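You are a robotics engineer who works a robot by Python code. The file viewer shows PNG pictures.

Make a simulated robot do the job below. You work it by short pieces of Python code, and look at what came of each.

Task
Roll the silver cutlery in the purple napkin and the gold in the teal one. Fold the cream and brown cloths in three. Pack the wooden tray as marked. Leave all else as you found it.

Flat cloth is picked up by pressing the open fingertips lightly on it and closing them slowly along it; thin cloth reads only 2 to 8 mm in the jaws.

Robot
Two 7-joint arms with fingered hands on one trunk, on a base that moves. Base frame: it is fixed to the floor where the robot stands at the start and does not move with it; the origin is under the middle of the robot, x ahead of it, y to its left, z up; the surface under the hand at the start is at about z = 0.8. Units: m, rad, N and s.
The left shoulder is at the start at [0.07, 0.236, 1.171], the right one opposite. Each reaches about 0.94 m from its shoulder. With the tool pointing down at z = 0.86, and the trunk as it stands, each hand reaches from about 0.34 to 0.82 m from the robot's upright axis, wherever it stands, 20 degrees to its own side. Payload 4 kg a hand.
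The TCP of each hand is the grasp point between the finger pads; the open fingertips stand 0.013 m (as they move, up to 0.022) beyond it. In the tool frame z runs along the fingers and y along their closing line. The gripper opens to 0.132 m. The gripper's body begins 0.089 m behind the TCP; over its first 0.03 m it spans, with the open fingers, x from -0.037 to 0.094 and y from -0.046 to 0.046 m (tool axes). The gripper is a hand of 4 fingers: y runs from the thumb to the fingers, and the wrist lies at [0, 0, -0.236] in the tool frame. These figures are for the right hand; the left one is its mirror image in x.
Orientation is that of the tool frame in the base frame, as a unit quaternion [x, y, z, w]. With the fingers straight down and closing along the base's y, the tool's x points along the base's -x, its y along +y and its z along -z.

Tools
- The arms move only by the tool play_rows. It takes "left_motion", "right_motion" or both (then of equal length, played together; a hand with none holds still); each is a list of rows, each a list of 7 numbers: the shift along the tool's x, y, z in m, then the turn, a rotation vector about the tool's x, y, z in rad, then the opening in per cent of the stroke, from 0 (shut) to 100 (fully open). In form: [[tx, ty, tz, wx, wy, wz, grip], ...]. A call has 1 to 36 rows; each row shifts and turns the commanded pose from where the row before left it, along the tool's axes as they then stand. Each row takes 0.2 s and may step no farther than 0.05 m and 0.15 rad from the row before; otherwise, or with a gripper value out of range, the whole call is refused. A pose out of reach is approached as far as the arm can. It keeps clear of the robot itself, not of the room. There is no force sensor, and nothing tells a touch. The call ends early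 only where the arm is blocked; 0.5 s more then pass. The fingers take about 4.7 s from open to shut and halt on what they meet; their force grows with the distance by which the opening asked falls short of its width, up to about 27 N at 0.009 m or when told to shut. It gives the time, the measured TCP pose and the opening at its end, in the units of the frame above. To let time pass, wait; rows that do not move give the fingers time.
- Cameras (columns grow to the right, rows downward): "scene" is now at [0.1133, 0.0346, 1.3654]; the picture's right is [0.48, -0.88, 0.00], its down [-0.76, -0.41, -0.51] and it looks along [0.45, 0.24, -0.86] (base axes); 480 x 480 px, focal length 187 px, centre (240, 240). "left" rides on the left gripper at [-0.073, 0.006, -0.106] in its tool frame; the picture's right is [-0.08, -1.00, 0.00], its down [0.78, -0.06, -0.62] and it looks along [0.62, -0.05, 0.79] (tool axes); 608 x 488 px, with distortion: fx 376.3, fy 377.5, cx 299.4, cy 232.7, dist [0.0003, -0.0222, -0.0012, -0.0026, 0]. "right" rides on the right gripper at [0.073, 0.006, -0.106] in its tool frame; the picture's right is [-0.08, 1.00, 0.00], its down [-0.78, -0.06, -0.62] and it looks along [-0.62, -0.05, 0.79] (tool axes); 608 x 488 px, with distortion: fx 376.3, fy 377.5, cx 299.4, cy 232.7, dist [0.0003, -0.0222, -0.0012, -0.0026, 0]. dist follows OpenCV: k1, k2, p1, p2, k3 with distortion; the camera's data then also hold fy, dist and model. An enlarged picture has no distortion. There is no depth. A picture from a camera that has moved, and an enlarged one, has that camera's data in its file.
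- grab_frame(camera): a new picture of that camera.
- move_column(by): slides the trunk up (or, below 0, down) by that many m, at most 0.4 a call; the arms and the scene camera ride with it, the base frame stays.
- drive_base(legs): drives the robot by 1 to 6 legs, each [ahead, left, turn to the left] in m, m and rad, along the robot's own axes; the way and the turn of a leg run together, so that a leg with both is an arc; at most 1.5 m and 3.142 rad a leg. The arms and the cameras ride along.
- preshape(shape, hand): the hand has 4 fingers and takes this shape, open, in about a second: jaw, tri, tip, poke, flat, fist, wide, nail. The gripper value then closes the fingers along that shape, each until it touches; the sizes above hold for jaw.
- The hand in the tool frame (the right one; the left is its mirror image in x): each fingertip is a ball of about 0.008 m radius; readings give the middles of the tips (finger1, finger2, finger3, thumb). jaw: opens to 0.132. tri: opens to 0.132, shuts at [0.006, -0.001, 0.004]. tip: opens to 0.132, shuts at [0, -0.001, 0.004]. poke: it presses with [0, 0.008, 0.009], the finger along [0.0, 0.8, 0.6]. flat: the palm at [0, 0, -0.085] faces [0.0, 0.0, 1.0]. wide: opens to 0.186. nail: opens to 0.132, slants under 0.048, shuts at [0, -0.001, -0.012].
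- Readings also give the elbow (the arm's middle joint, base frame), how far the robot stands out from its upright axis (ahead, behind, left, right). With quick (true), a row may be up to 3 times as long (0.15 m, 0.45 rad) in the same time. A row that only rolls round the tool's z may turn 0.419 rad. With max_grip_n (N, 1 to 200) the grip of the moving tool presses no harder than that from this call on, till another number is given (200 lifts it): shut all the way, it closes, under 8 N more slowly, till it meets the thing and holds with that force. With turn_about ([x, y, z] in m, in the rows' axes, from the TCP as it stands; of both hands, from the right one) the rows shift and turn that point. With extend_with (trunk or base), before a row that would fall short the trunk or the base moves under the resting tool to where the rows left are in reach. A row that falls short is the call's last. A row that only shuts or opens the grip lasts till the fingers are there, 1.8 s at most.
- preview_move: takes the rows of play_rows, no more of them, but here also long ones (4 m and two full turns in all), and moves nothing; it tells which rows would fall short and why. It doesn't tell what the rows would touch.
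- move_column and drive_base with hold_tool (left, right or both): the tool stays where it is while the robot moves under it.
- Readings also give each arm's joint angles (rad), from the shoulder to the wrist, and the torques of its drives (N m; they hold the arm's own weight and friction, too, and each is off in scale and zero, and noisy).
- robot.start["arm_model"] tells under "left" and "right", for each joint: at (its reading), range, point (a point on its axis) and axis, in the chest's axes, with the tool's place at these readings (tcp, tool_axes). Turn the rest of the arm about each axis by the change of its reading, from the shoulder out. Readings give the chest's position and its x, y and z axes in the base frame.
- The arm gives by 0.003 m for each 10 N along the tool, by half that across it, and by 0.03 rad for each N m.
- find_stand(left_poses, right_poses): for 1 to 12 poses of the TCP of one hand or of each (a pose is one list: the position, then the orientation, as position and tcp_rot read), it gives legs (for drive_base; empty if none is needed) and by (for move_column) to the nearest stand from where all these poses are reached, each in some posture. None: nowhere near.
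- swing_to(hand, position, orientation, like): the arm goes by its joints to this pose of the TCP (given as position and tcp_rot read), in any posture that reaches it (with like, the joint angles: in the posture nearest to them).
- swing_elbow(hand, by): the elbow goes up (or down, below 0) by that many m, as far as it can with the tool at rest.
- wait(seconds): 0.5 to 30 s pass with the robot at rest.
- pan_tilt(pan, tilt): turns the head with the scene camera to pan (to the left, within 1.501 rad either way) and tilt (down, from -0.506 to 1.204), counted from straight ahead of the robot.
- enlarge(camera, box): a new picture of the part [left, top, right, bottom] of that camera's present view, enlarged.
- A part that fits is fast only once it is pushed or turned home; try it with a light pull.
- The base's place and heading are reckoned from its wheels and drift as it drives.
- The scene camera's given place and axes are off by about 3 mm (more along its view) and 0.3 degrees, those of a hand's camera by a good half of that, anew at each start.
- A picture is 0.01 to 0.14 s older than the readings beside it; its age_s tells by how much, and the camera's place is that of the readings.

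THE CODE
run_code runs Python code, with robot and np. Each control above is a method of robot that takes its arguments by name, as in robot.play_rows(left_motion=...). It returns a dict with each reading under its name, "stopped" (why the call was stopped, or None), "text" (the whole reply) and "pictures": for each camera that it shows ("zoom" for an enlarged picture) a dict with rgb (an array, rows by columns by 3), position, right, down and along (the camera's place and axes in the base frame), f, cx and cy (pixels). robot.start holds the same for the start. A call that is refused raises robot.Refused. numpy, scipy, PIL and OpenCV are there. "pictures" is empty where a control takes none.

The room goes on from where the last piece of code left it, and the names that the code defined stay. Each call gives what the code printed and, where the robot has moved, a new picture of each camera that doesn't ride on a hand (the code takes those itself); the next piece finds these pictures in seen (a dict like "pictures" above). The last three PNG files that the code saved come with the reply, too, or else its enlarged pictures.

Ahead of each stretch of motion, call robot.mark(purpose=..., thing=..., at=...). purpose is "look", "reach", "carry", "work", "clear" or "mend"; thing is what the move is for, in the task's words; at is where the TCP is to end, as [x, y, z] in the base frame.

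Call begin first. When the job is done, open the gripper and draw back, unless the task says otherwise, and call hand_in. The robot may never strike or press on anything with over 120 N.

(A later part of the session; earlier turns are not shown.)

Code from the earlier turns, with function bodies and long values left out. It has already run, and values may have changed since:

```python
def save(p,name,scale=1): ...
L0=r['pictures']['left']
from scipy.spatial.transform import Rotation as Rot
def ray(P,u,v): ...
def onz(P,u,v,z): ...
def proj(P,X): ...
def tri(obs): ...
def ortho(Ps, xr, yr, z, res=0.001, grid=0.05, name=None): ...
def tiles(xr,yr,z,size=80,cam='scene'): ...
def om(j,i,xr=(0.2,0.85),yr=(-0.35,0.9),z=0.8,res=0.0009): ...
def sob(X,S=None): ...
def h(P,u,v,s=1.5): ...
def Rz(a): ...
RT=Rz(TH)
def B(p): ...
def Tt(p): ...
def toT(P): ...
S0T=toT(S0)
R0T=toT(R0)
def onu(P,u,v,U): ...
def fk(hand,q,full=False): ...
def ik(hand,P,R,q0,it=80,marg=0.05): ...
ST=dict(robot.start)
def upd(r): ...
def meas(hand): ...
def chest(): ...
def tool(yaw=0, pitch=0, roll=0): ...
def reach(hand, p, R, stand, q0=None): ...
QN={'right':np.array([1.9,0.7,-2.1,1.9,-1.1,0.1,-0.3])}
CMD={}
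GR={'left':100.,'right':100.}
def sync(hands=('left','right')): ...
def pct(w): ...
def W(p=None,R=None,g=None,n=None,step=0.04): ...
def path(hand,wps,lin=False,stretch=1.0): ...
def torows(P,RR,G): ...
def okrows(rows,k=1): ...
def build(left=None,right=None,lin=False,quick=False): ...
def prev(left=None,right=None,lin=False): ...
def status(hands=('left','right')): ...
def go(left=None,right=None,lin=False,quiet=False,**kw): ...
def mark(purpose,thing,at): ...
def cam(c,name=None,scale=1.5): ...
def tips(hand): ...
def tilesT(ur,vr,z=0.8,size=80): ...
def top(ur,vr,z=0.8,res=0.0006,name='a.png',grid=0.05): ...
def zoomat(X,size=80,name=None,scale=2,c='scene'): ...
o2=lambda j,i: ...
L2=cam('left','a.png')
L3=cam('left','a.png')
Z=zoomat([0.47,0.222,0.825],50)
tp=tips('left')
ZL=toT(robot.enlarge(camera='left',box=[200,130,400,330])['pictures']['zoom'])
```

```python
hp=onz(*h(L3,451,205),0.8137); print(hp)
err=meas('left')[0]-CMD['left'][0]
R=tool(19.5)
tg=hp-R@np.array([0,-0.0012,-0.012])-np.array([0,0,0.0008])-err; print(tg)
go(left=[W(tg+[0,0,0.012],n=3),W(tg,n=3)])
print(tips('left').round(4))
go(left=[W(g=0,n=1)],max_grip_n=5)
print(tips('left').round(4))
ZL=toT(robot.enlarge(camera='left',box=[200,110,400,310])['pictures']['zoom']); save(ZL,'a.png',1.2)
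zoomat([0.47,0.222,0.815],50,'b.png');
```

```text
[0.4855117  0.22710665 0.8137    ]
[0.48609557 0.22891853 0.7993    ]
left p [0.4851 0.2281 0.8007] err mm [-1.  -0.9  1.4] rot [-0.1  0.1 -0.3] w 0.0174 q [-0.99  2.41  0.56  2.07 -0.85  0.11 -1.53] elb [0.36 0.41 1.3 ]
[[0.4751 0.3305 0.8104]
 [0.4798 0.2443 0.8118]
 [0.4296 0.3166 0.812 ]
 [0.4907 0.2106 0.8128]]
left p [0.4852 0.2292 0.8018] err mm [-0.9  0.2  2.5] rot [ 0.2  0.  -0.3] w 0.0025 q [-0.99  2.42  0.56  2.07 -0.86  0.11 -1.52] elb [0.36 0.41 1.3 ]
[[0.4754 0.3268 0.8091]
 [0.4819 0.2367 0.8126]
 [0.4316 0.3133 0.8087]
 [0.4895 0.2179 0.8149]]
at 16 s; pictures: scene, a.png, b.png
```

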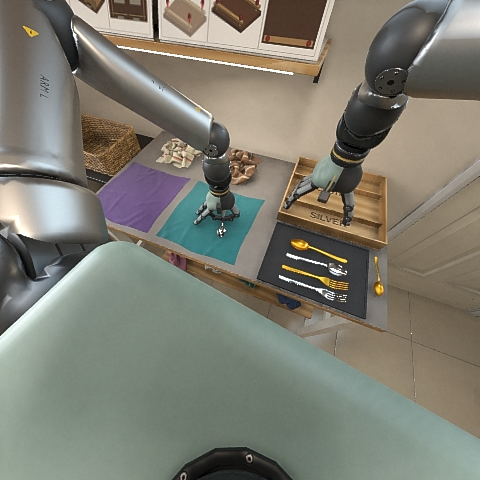

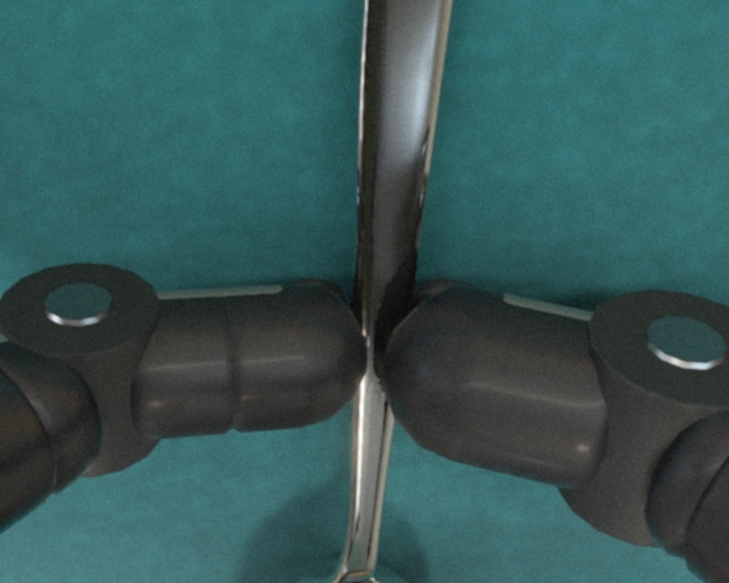

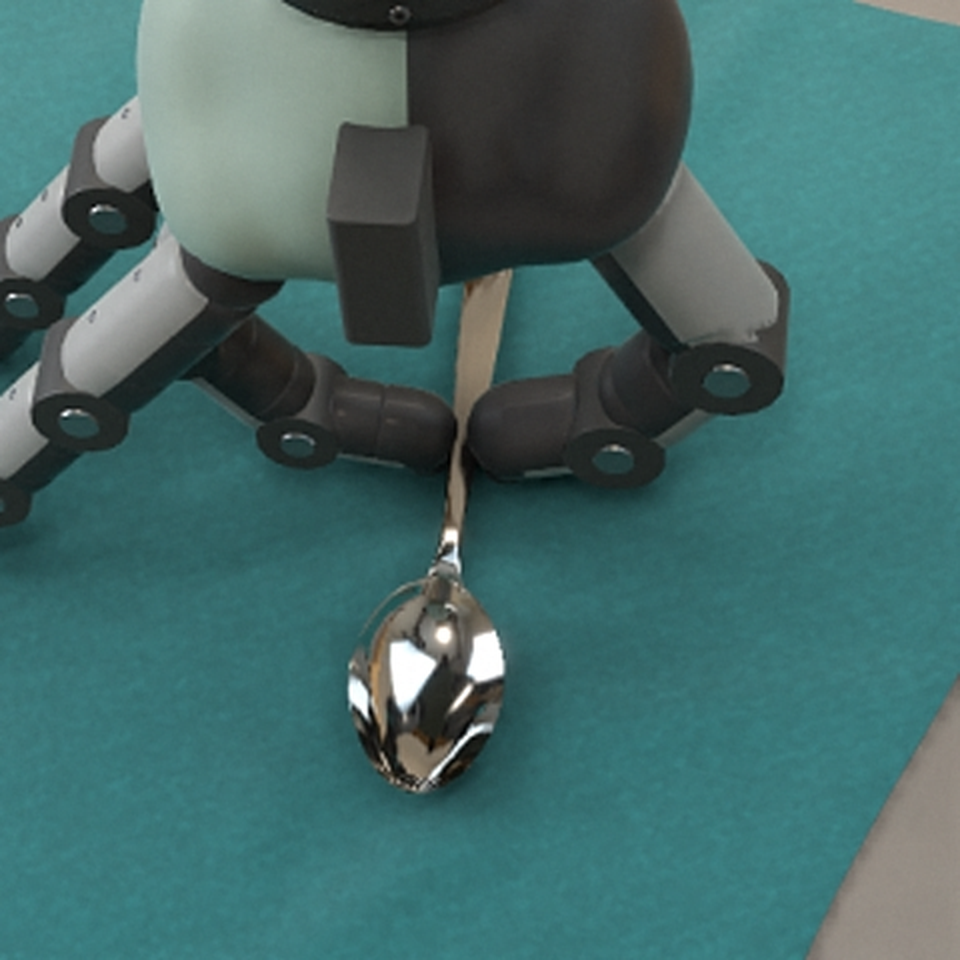

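```python
mark('carry','silver teaspoon',[0.418,0.625,0.803])
p=CMD['left'][0]
go(left=[W(p+[0,0,0.028],n=4)])
print(tips('left').round(4))
cam('left','a.png')
zoomat([0.47,0.222,0.83],50,'b.png');
```

```text
left p [0.4851 0.2284 0.8295] err mm [-1.  -0.5  2.2] rot [-0.1  0.1 -0. ] w 0.001 q [-0.92  2.4   0.56  2.1  -0.89  0.16 -1.51] elb [0.35 0.42 1.31]
[[0.4786 0.3159 0.8298]
 [0.4836 0.2338 0.8419]
 [0.4329 0.3073 0.8322]
 [0.4887 0.2173 0.8422]]
at 17 s; pictures: scene, a.png, b.png
```

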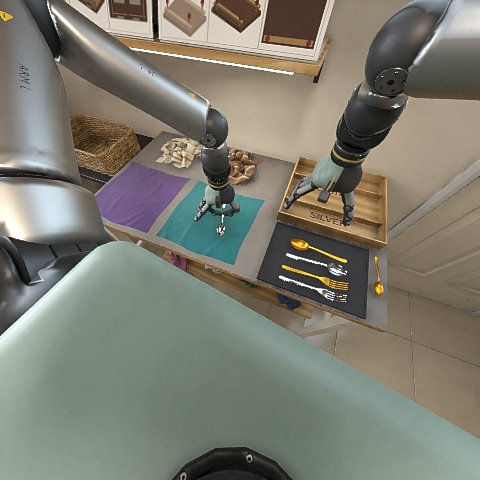

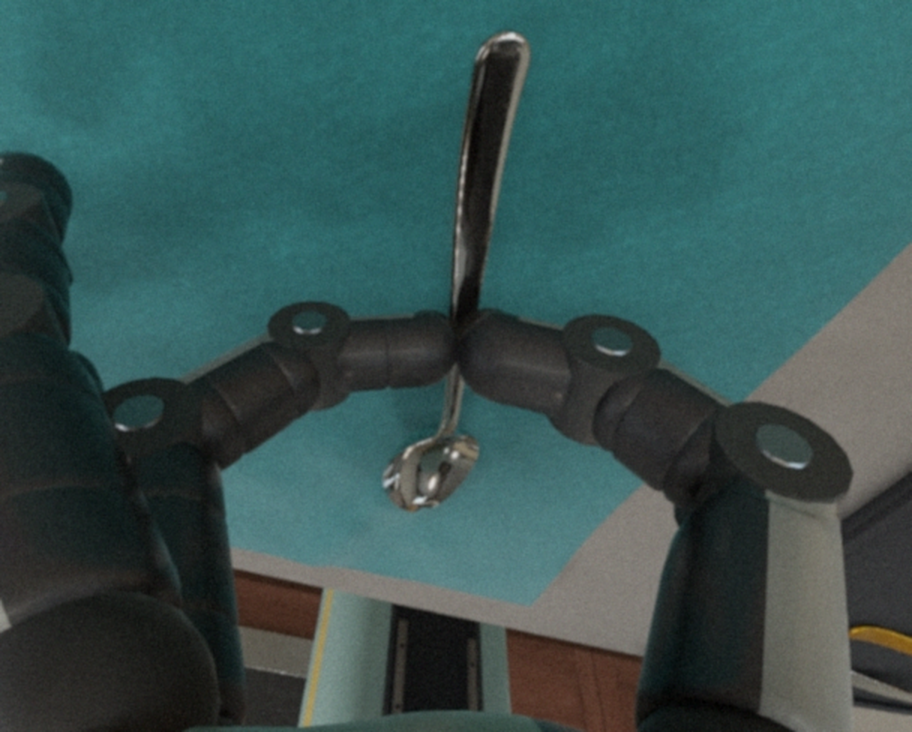

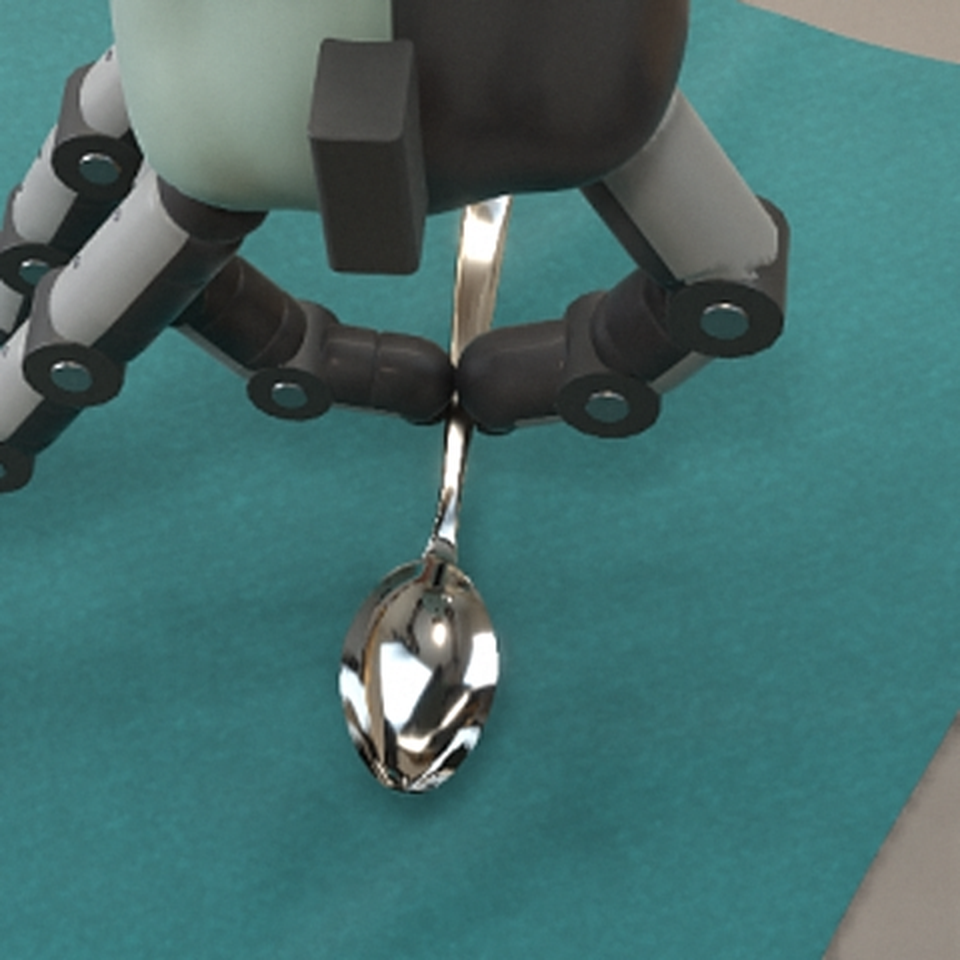

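```python
p=CMD['left'][0]
go(left=[W(p+[0,0,0.024],n=3)])
print(ST['left_fingertips'])
L4=cam('left','a.png')
Z=zoomat([0.47,0.222,0.85],50,'b.png');
```

```text
left p [0.4849 0.2284 0.853 ] err mm [-1.2 -0.5  1.7] rot [-0.   0.1 -0. ] w 0.0008 q [-0.86  2.39  0.58  2.11 -0.94  0.2  -1.51] elb [0.34 0.42 1.32]
[[-0.0227, 0.0825, 0.0008], [-0.0004, 0.0056, -0.0124], [0.0229, 0.0918, -0.0028], [0.0003, -0.0117, -0.0127]]
at 18 s; pictures: scene, a.png, b.png
```

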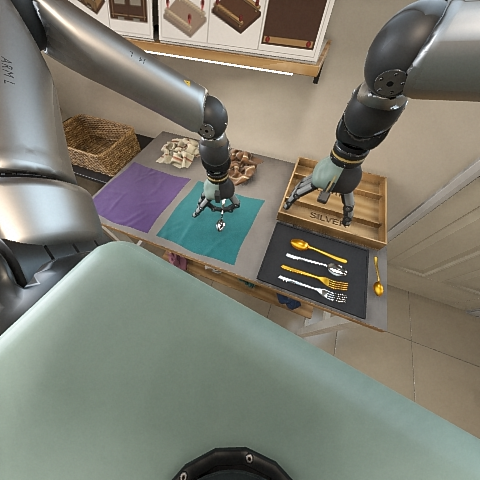

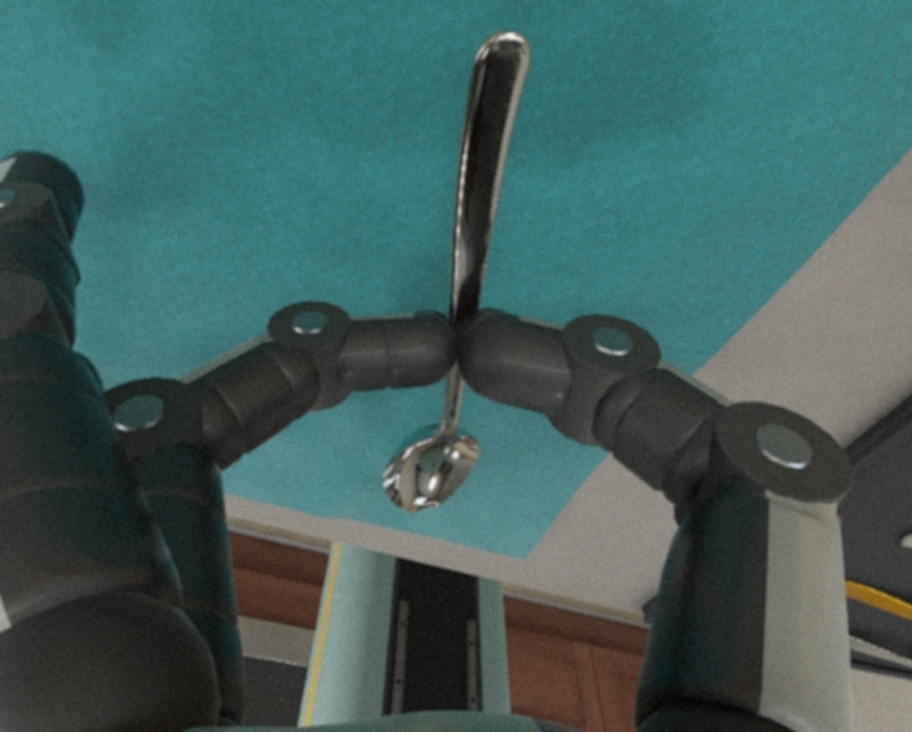

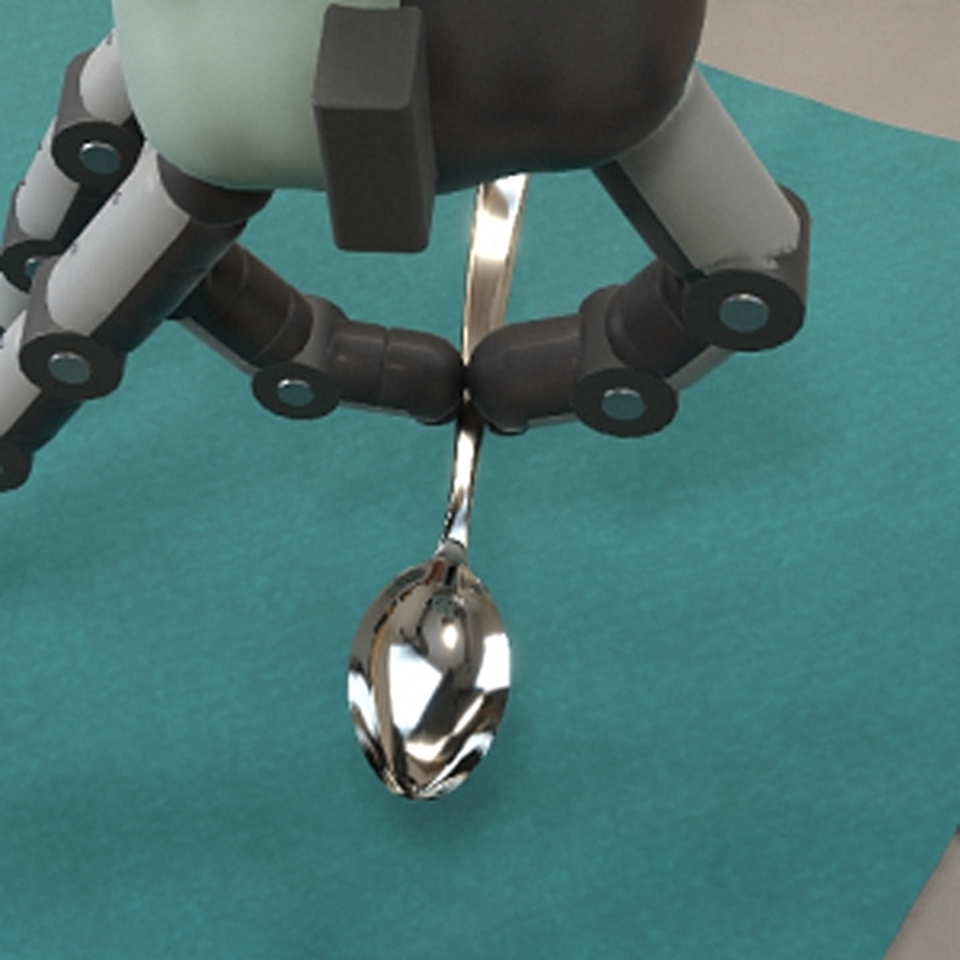

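```python
print(tri([h(Z,412,798,2),h(L4,413,511)]), tri([h(Z,452,552,2),h(L4,447,437)]))
wp=[W([0.46,0.36,0.862],tool(45,-2),step=0.03),W([0.418,0.60,0.855],tool(88,-6),step=0.035),W([0.416,0.632,0.825],tool(90,-6),n=4),W([0.416,0.632,0.803],n=4)]
prev(left=wp)
go(left=wp)
print(tips('left').round(4))
cam('left','a.png')
zoomat([0.416,0.62,0.81],60,'b.png');
```

```text
(array([0.40631263, 0.20737809, 0.84840203]), [0.00170976318681264, 0.0017097631868126142]) (array([0.45121792, 0.21735205, 0.85842804]), [0.0036390803820801217, 0.0036390803820801378])
preview 20 rows: every row is in reach
left fingertips at the last pose, as now bent (base frame): [[0.252, 0.69, 0.813], [0.332, 0.676, 0.818], [0.249, 0.643, 0.818], [0.349, 0.678, 0.818]]
left p [0.4162 0.6323 0.8057] err mm [0.2 0.3 2.7] rot [ 0.   0.  -0.4] w 0.0011 q [-0.36  1.86 -0.22  1.44 -1.13  0.35 -1.51] elb [0.2  0.55 1.25]
[[0.3343 0.6555 0.8135]
 [0.41   0.6326 0.8188]
 [0.3251 0.61   0.8181]
 [0.4284 0.6319 0.8165]]
at 23 s; pictures: scene, a.png, b.png
```

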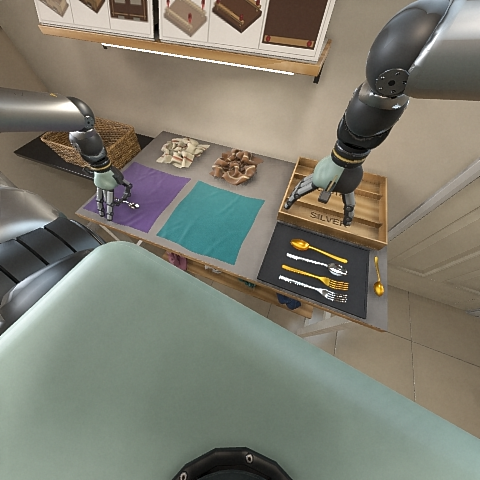

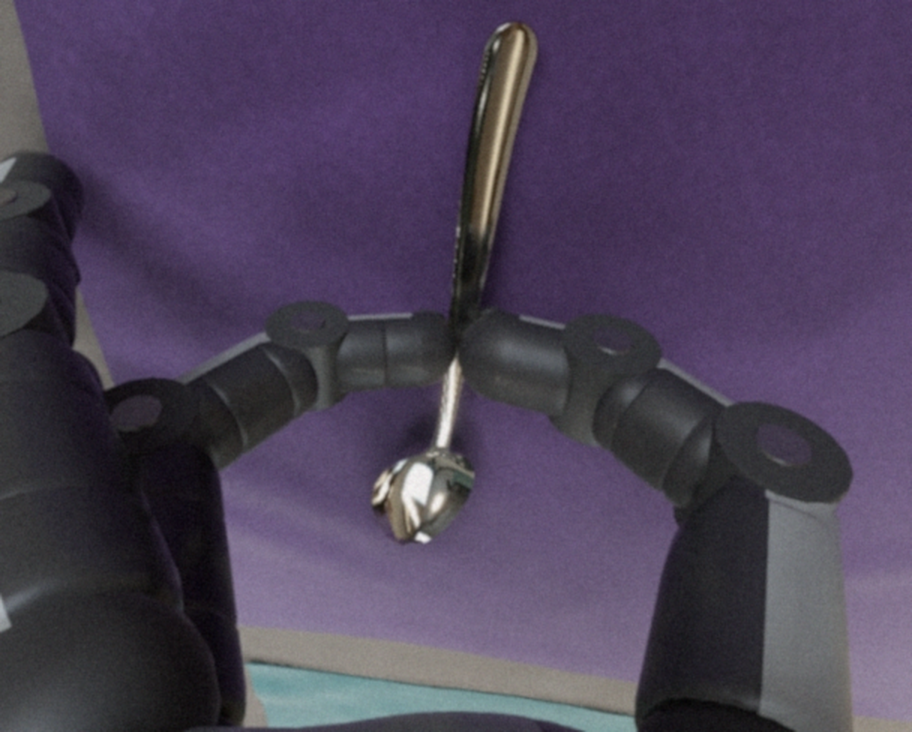

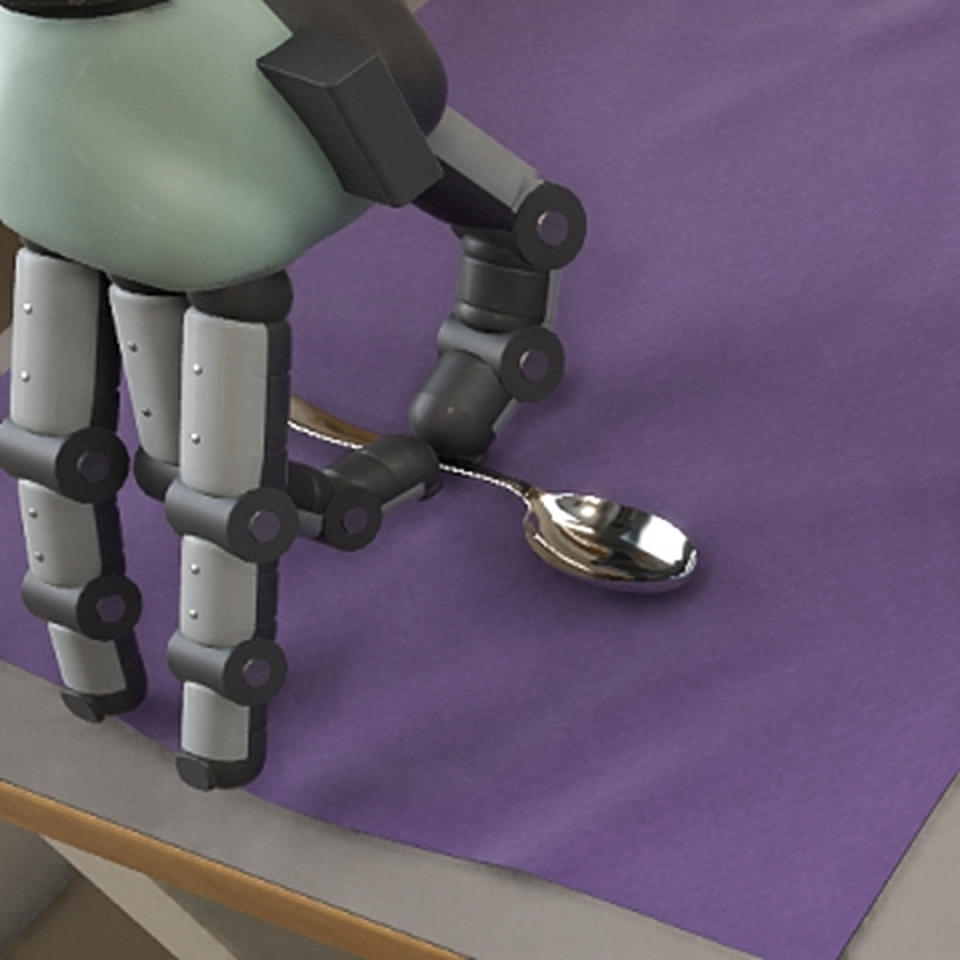

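```python
mark('clear','silver teaspoon',[0.416,0.62,0.86])
go(left=[W([0.416,0.632,0.803],g=pct(0.018),n=3),W([0.416,0.632,0.825],g=pct(0.03),n=3),W([0.416,0.60,0.865],tool(90),g=pct(0.04),n=2)],max_grip_n=200)
upd(robot.preshape(shape='jaw',hand='left')); GR['left']=100.
zoomat([0.416,0.62,0.81],60,'b.png');
wl=[W([0.42,0.25,0.90],tool(90),pct(0.08),n=11),W([0.425,-0.118,0.872],tool(90),pct(0.03),n=13)]
wr=[W([0.46,-0.25,0.96],tool(80),n=12),W([0.45,-0.33,0.93],tool(178),n=12)]
prev(left=wl,right=wr)
```

```text
left p [0.4159 0.5993 0.8678] err mm [-0.1 -0.7  2.8] rot [ 0.4  0.1 -0.2] w 0.0358 q [ 0.13  1.96 -0.56  1.7  -1.1   0.32 -1.39] elb [0.15 0.55 1.29]
preview 24 rows: left hand would fall short: row 17, 18, 19, 20, 21, 22, 23, 24 (row 17: joint 1, 2 at its end (1 is at the shoulder); short by 0.008 m and 0.0 rad; the last pose is in reach with the trunk moved by 0.15 m; with extend_with the robot looks for a place from which the rows are in reach)
left fingertips at the last pose, as now bent (base frame): [[0.358, -0.054, 0.868], [0.362, -0.076, 0.867], [0.364, -0.099, 0.867], [0.508, -0.059, 0.869]]
right fingertips at the last pose, as now bent (base frame): [[0.514, -0.346, 0.926], [0.492, -0.348, 0.926], [0.469, -0.35, 0.926], [0.479, -0.2, 0.927]]
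at 27 s; pictures: scene, b.png
```

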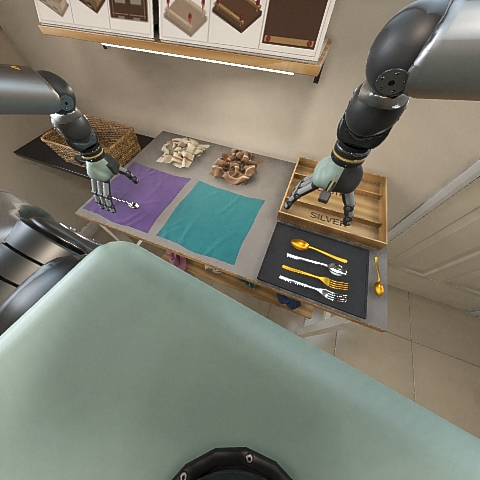

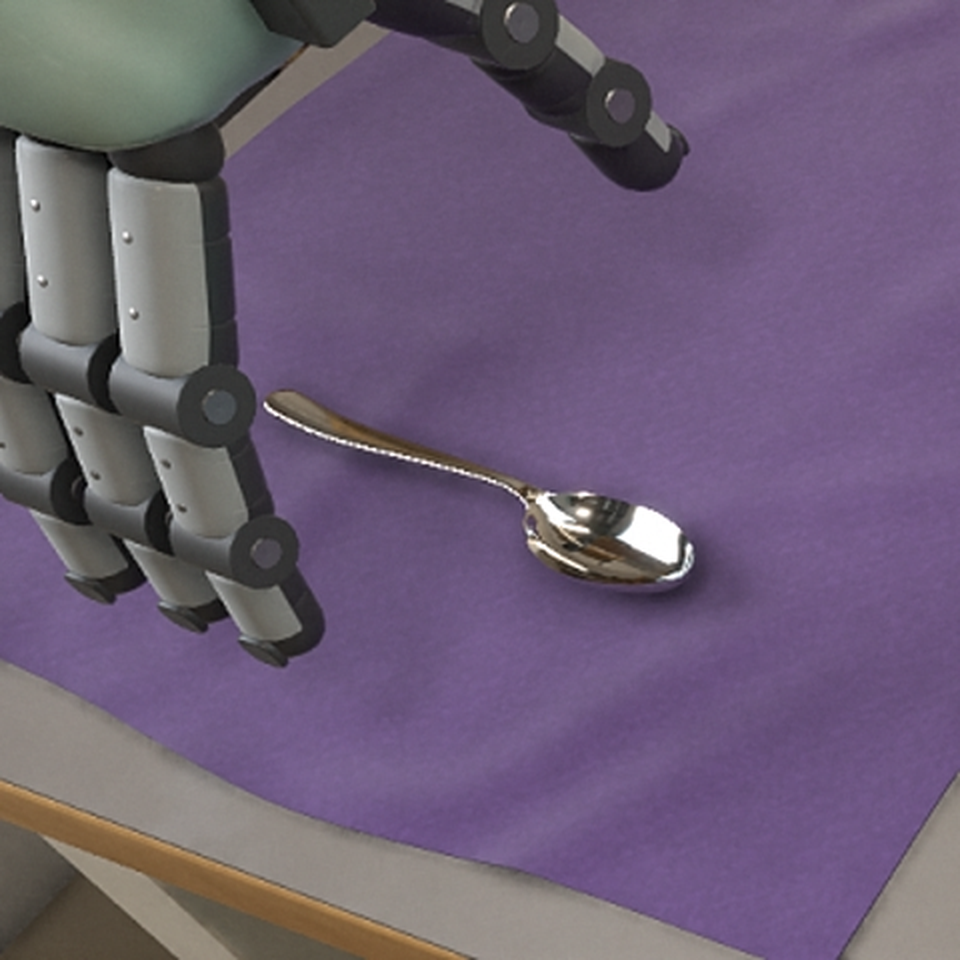

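```python
def ikT(hand,p,R,q0):
    c,Rc=chest(); return ik(hand,Rc.T@(np.array(p)-c),Rc.T@R,q0)
def fkT(hand,q):
    c,Rc=chest(); p,R,pts,_=fk(hand,q,True); return c+Rc@p,Rc@R,pts@Rc.T+c
q0=np.array(ST['left_joint angles'])
for tg in ([0.425,-0.118,0.90],[0.42,0.2,0.92],[0.42,0.4,0.92]):
    q1,e=ikT('left',tg,tool(90),QN['left']); print(tg,q1.round(2),e)
    for s in np.linspace(0,1,7):
        p,R,pts=fkT('left',q0+(q1-q0)*s); print('   ',p.round(3),R[:,2].round(2),'elb',pts[3].round(2))
for tg in ([0.425,-0.118,0.82],[0.342,-0.11,0.82]):
    q1,e=ikT('left',tg,tool(90),QN['left']); print(tg,q1.round(2),e)
```

```text
[0.425, -0.118, 0.9] [ 1.93  0.01 -1.83  1.73 -1.26  0.31  0.28] 1.8727624701614264e-06
    [0.413 0.598 0.869] [ 0.  0. -1.] elb [0.15 0.55 1.29]
    [0.435 0.468 0.782] [ 0.02 -0.32 -0.95] elb [0.16 0.57 1.18]
    [0.479 0.291 0.759] [-0.04 -0.55 -0.84] elb [0.23 0.54 1.1 ]
    [0.497 0.113 0.795] [-0.18 -0.62 -0.76] elb [0.32 0.47 1.07]
    [ 0.475 -0.024  0.849] [-0.29 -0.53 -0.8 ] elb [0.4  0.38 1.1 ]
    [ 0.437 -0.101  0.885] [-0.25 -0.3  -0.92] elb [0.44 0.27 1.19]
    [ 0.425 -0.118  0.9  ] [ 0. -0. -1.] elb [0.42 0.16 1.28]
[0.42, 0.2, 0.92] [ 2.16  0.94 -2.05  2.33 -1.34  0.25 -0.11] 0.0001093132355198243
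    [0.413 0.598 0.869] [ 0.  0. -1.] elb [0.15 0.55 1.29]
    [0.407 0.506 0.822] [ 0.01 -0.21 -0.98] elb [0.13 0.57 1.23]
    [0.422 0.391 0.806] [-0.02 -0.37 -0.93] elb [0.16 0.57 1.17]
    [0.432 0.283 0.823] [-0.08 -0.44 -0.9 ] elb [0.21 0.56 1.15]
    [0.43  0.208 0.854] [-0.12 -0.39 -0.91] elb [0.27 0.53 1.16]
    [0.421 0.18  0.886] [-0.11 -0.24 -0.97] elb [0.31 0.5  1.21]
    [0.42 0.2  0.92] [ 0. -0. -1.] elb [0.32 0.46 1.29]
[0.42, 0.4, 0.92] [ 2.48  1.27 -2.52  2.09 -1.42  0.19 -0.74] 0.04847218923806635
    [0.413 0.598 0.869] [ 0.  0. -1.] elb [0.15 0.55 1.29]
    [0.39  0.553 0.831] [ 0.   -0.14 -0.99] elb [0.12 0.57 1.24]
    [0.395 0.481 0.804] [-0.01 -0.26 -0.97] elb [0.13 0.57 1.19]
    [0.412 0.409 0.801] [-0.04 -0.32 -0.95] elb [0.15 0.57 1.17]
    [0.429 0.36  0.819] [-0.07 -0.29 -0.95] elb [0.19 0.56 1.17]
    [0.443 0.347 0.851] [-0.06 -0.17 -0.98] elb [0.22 0.55 1.2 ]
    [0.451 0.372 0.896] [-0.01  0.   -1.  ] elb [0.23 0.54 1.25]
[0.425, -0.118, 0.82] [ 1.77 -0.02 -1.92  1.69 -1.2   0.16  0.25] 1.8891713997760558e-06
[0.342, -0.11, 0.82] [ 1.77 -0.04 -1.88  1.93 -1.21  0.08  0.51] 8.27492364780258e-05
at 27 s; pictures: none, as the robot has not moved
```

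```python
def swing(hand,p,R,like=None):
    kw={} if like is None else dict(like=[float(x) for x in like])
    r=upd(robot.swing_to(hand=hand,position=[float(x) for x in B(p)],orientation=[float(x) for x in Rot.from_matrix(RT@R).as_quat()],**kw))
    CMD[hand]=(np.array(p,float),R); status([hand]); return r
mark('reach','silver spoon',[0.425,-0.118,0.82])
wl=[W([0.43,0.40,0.98],tool(90),pct(0.045),n=16)]
wr=[W([0.46,-0.25,0.97],tool(60),pct(0.1),n=10),W([0.45,-0.35,0.94],tool(178),pct(0.06),n=15)]
prev(left=wl,right=wr)
go(left=wl,right=wr)
q1,e=ikT('left',[0.425,-0.118,0.925],tool(90),QN['left'])
r=swing('left',[0.425,-0.118,0.925],tool(90),q1); print(r['text'][:300])
L5=cam('left','a.png'); R5=cam('right','b.png')
```

```text
preview 25 rows: every row is in reach
left fingertips at the last pose, as now bent (base frame): [[0.301, 0.461, 0.978], [0.305, 0.438, 0.977], [0.308, 0.416, 0.977], [0.451, 0.456, 0.978]]
right fingertips at the last pose, as now bent (base frame): [[0.517, -0.367, 0.936], [0.494, -0.369, 0.936], [0.471, -0.371, 0.935], [0.481, -0.22, 0.937]]
left p [0.4298 0.3983 0.9822] err mm [-0.2 -1.7  2.2] rot [ 0.   0.2 -0.4] w 0.0454 q [-0.01  2.16 -0.    2.15 -1.2   0.48 -0.78] elb [0.16 0.51 1.36]
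right p [ 0.4483 -0.3513  0.9409] err mm [-1.7 -1.3  0.9] rot [ 0.3 -0.1 -0.2] w 0.0602 q [ 2.31  0.84 -2.31  1.98 -1.24  0.37 -2.19] elb [ 0.21 -0.51  1.32]
left p [ 0.4248 -0.1178  0.9251] err mm [-0.2  0.2  0.1] rot [ 0.2 -0.  -0.2] w 0.0454 q [ 2.05  0.01 -1.89  1.78 -1.17  0.41  0.32] elb [0.4  0.16 1.32]
time: 38.9
left_position: [0.4358, -0.0662, 0.9251]
left_tcp_rot: [0.747, -0.665, -0.001, -0.001]
left_grip_width: 0.0454
left_shape: jaw
left_fingertips: [[-0.0241, 0.03, 0.0062], [-0.0001, 0.0311, 0.0051], [0.0227, 0.0307, 0.0059], [0.0002, -0.0324, 0.0028]]
left_joint angles: [2.054, 0.007, -1.88
at 39 s; pictures: scene, a.png, b.png
```

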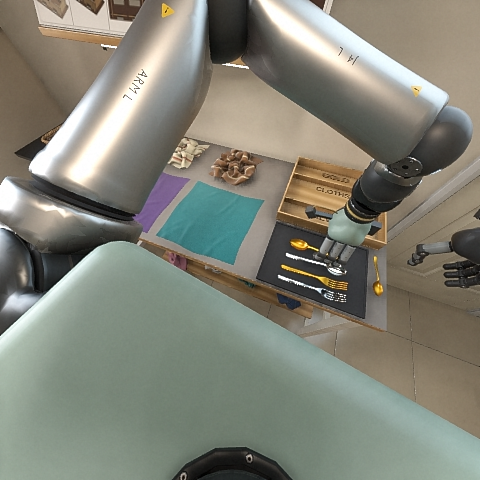

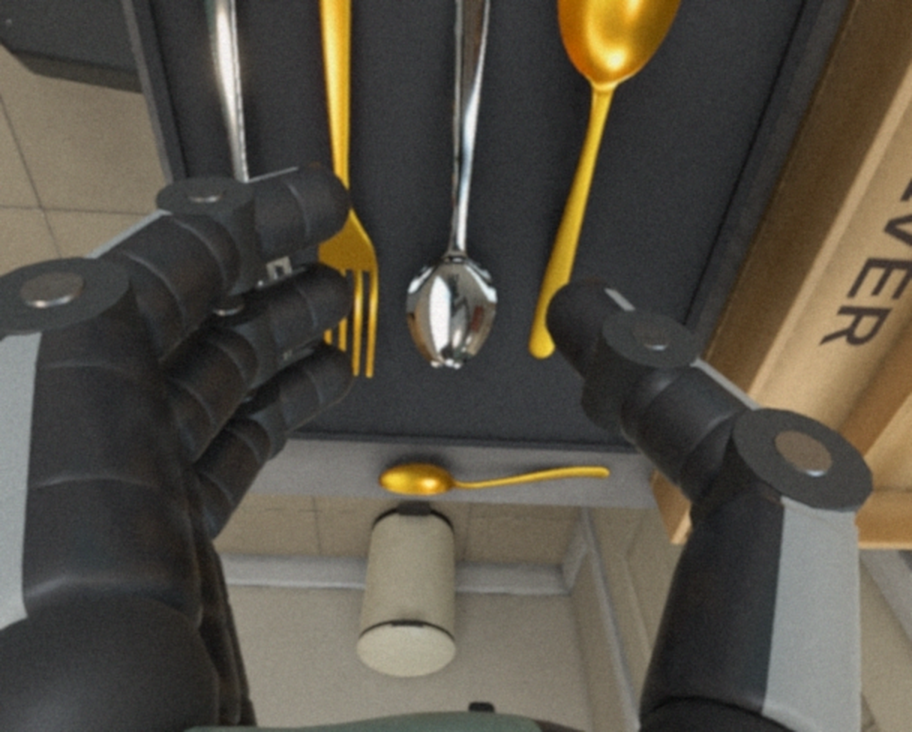

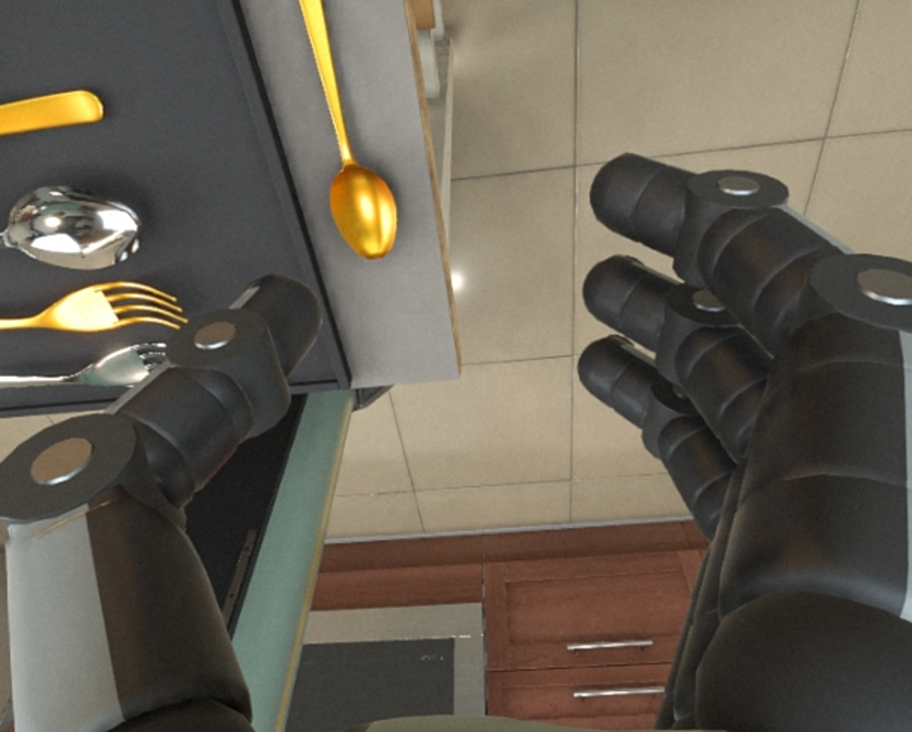

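```python
def plane_hit(P,pa,pb,obs):
    o1,d1=ray(*h(P,*pa)); _,d2=ray(*h(P,*pb)); n=np.cross(d1,d2)
    o,d=ray(*obs); return o+d*((o1-o)@n)/(d@n)
print('silver spoon (L5 x scene)')
for px in [(625,414),(590,415),(550,419),(510,423),(470,427),(400,434)]:
    print(plane_hit(L5,(458,245),(472,10),sob(o2(*px),S0T)).round(4))
print('necks', tri([h(L5,456,256),h(R0T,203,24)]), tri([h(L5,456,256),h(R5,3,238)]), tri([h(L5,603,88),h(R0T,372,105)]))
print('gold end', tri([h(L5,541,357),h(R0T,135,149)]), tri([h(L5,541,357),h(R5,103,106)]), tri([h(R0T,135,149),h(R5,103,106)]))
print('gold tea neck', tri([h(L5,456,485),h(R5,350,164)]), tri([sob(o2(1011,400),S0T),h(R5,350,164)]))
print('gold tea tip', tri([h(L5,379,479),h(R5,376,259)]), tri([sob(o2(1011,516),S0T),h(R5,376,259)]))
print('table corner', tri([sob(Tt(om(1330,562)),S0T),h(R5,458,378)]))
print('gold fork (L5 x scene)')
for px in [(580,538),(540,539),(500,541),(450,543),(400,547)]:
    print(plane_hit(L5,(341,165),(336,10),sob(o2(*px),S0T)).round(4))
print('silver fork (L5 x scene)')
for px in [(580,633),(540,634),(500,635),(450,637),(400,639)]:
    print(plane_hit(L5,(240,170),(224,10),sob(o2(*px),S0T)).round(4))
```

```text
silver spoon (L5 x scene)
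[ 0.4318 -0.1486  0.8164]
[ 0.4314 -0.1347  0.8164]
[ 0.4311 -0.1194  0.8142]
[ 0.4307 -0.104   0.812 ]
[ 0.4304 -0.0884  0.8098]
[ 0.4298 -0.0609  0.8059]
necks (array([ 0.42380619, -0.10972894,  0.91296291]), [0.0024428483280466004, 0.002442848328046575]) (array([ 0.43179375, -0.15636677,  0.8271434 ]), [0.0007861935422972272, 0.0007861935422971968]) (array([ 0.44351447, -0.06331469,  0.94575139]), [0.0002785763981408742, 0.0002785763981409386])
gold end (array([ 0.45993197, -0.16916904,  0.87524585]), [0.002192151511686924, 0.002192151511686917]) (array([ 0.47733074, -0.21718394,  0.81397776]), [0.0013313429607716872, 0.0013313429607717177]) (array([ 0.47380659, -0.2125541 ,  0.80542194]), [0.0006491667363294022, 0.0006491667363294397])
gold tea neck (array([ 0.44419017, -0.31044274,  0.82037427]), [0.00040366322825925895, 0.00040366322825934986]) (array([ 0.44128772, -0.30706773,  0.80869934]), [0.0009286807686921669, 0.0009286807686920243])
gold tea tip (array([ 0.39886359, -0.31182537,  0.81735291]), [0.00046252235405330397, 0.00046252235405328814]) (array([ 0.39508431, -0.30847246,  0.80731502]), [0.001512742219254319, 0.001512742219254315])
table corner (array([ 0.30697267, -0.33904322,  0.79664762]), [0.0009000148488921137, 0.0009000148488919734])
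gold fork (L5 x scene)
[ 0.3837 -0.1314  0.8142]
[ 0.3837 -0.1157  0.8133]
[ 0.3837 -0.1     0.8118]
[ 0.3836 -0.0803  0.8102]
[ 0.3834 -0.0607  0.8073]
silver fork (L5 x scene)
[ 0.3449 -0.1308  0.8164]
[ 0.3452 -0.1153  0.8148]
[ 0.3455 -0.0997  0.8132]
[ 0.3457 -0.0802  0.8107]
[ 0.3459 -0.0605  0.8083]
at 39 s; pictures: none, as the robot has not moved
```

```python
CL=dict(position=np.array([-0.073,0.006,-0.106]),right=np.array([-0.08,-1.0,0]),down=np.array([0.78,-0.06,-0.62]),along=np.array([0.62,-0.05,0.79]),f=376.3,fy=377.5,cx=299.4,cy=232.7,dist=L0['dist'])
p,R=meas('left')
for k in('right','down','along'): CL[k]=R.T@L5[k]
CL['position']=R.T@(L5['position']-p)
def onx(px,x): 
    o,d=ray(*h(CL,*px)); return (o+d*(x-o[0])/d[0]).round(4)
print('nail w=.021: f dip',onx((252,321),-0.009),'f pip',onx((90,412),-0.010),'t dip',onx((663,342),-0.010),'t pip',onx((825,461),-0.012))
print('nail shut: f dip',onx((309,322),-0.009),'f pip',onx((139,412),-0.010),'t dip',onx((611,341),-0.010),'t pip',onx((783,446),-0.012))
print('jaw .06: f dip',onx((168,194),-0.032),'f pip',onx((22,294),-0.033),'t dip',onx((681,340),-0.010),'t pip',onx((827,464),-0.012))
print('jaw shut: f dip',onx((309,195),-0.032),'f pip',onx((162,278),-0.033),'t dip',onx((569,325),-0.010),'t pip',onx((720,427),-0.012))
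print('jaw open: f dip',onx((36,198),-0.032),'t dip',onx((806,347),-0.010),'t pip',onx((821,460),-0.012))
print('nail tip edge', onx((390,312),0),onx((522,315),0))
save(toT(robot.enlarge(camera='left',box=[220,270,440,370])['pictures']['zoom']),'a.png',1.5)
save(toT(robot.enlarge(camera='right',box=[0,120,200,280])['pictures']['zoom']),'b.png',1.5)
```

```text
nail w=.021: f dip [-0.009   0.0375 -0.0205] f pip [-0.01    0.054  -0.0471] t dip [-0.01   -0.0414 -0.0203] t pip [-0.012  -0.0569 -0.0511]
nail shut: f dip [-0.009   0.027  -0.0197] f pip [-0.01    0.0471 -0.0465] t dip [-0.01   -0.0309 -0.021 ] t pip [-0.012  -0.0514 -0.0484]
jaw .06: f dip [-0.032   0.0488 -0.0179] f pip [-0.033   0.0533 -0.0505] t dip [-0.01   -0.0454 -0.0193] t pip [-0.012  -0.0569 -0.0517]
jaw shut: f dip [-0.032   0.0264 -0.0142] f pip [-0.033  0.039 -0.045] t dip [-0.01   -0.0234 -0.0166] t pip [-0.012  -0.0426 -0.0449]
jaw open: f dip [-0.032   0.0675 -0.0227] t dip [-0.01   -0.0714 -0.019 ] t pip [-0.012  -0.0563 -0.0509]
nail tip edge [ 0.      0.013  -0.0016] [ 0.     -0.0174  0.0006]
at 39 s; pictures: a.png, b.png
```

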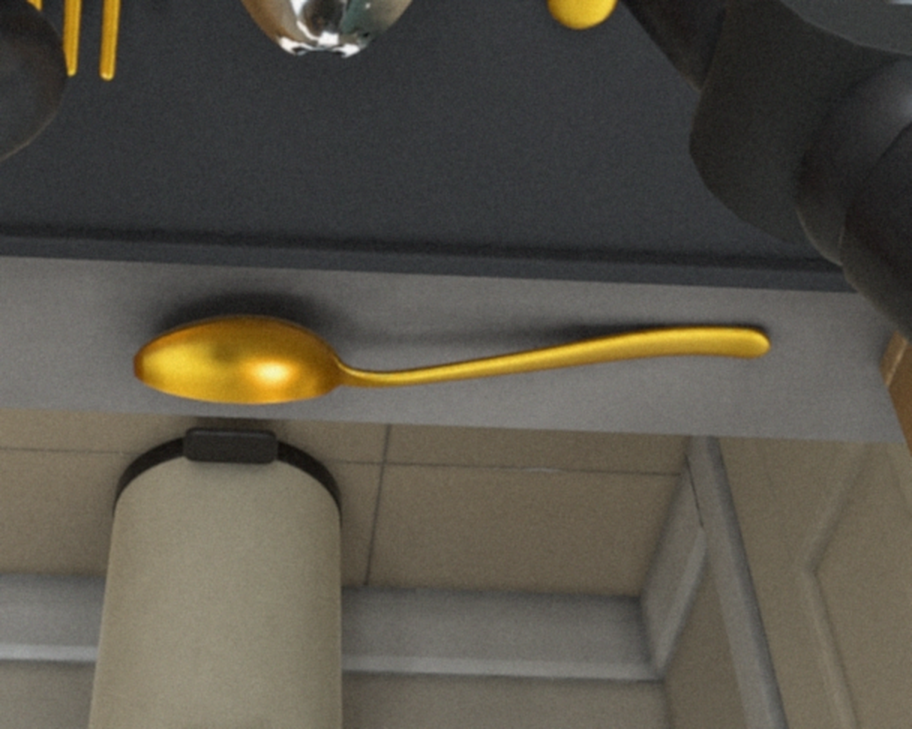

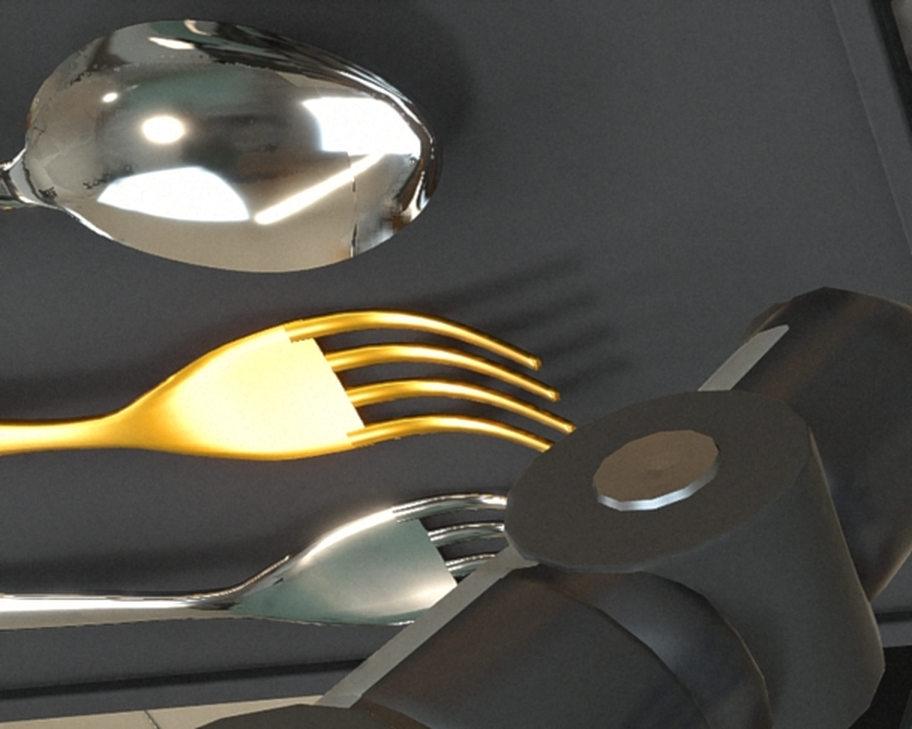

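```python
go(left=[W([0.4305,-0.122,0.85],tool(90),pct(0.026),n=4)])
L6=cam('left','a.png')
print(tri([h(L5,456,256),h(L6,0,0)])[0]*0)
Z=zoomat([0.43,-0.125,0.825],60,'b.png')
print(tips('left').round(4))
ortho(L6,(0.33,0.53),(-0.24,-0.04),0.816,res=0.00025,name='c.png',grid=0.02);
```

```text
left p [ 0.4306 -0.1218  0.8495] err mm [ 0.1  0.2 -0.5] rot [ 0.2 -0.  -0.2] w 0.0282 q [ 1.92 -0.04 -1.98  1.72 -1.11  0.27  0.3 ] elb [0.42 0.14 1.28]
[ 0. -0.  0.]
[[ 0.4088 -0.0985  0.8453]
 [ 0.4104 -0.1224  0.8446]
 [ 0.4093 -0.1446  0.8444]
 [ 0.4513 -0.1216  0.8476]]
at 40 s; pictures: scene, a.png, b.png, c.png
```

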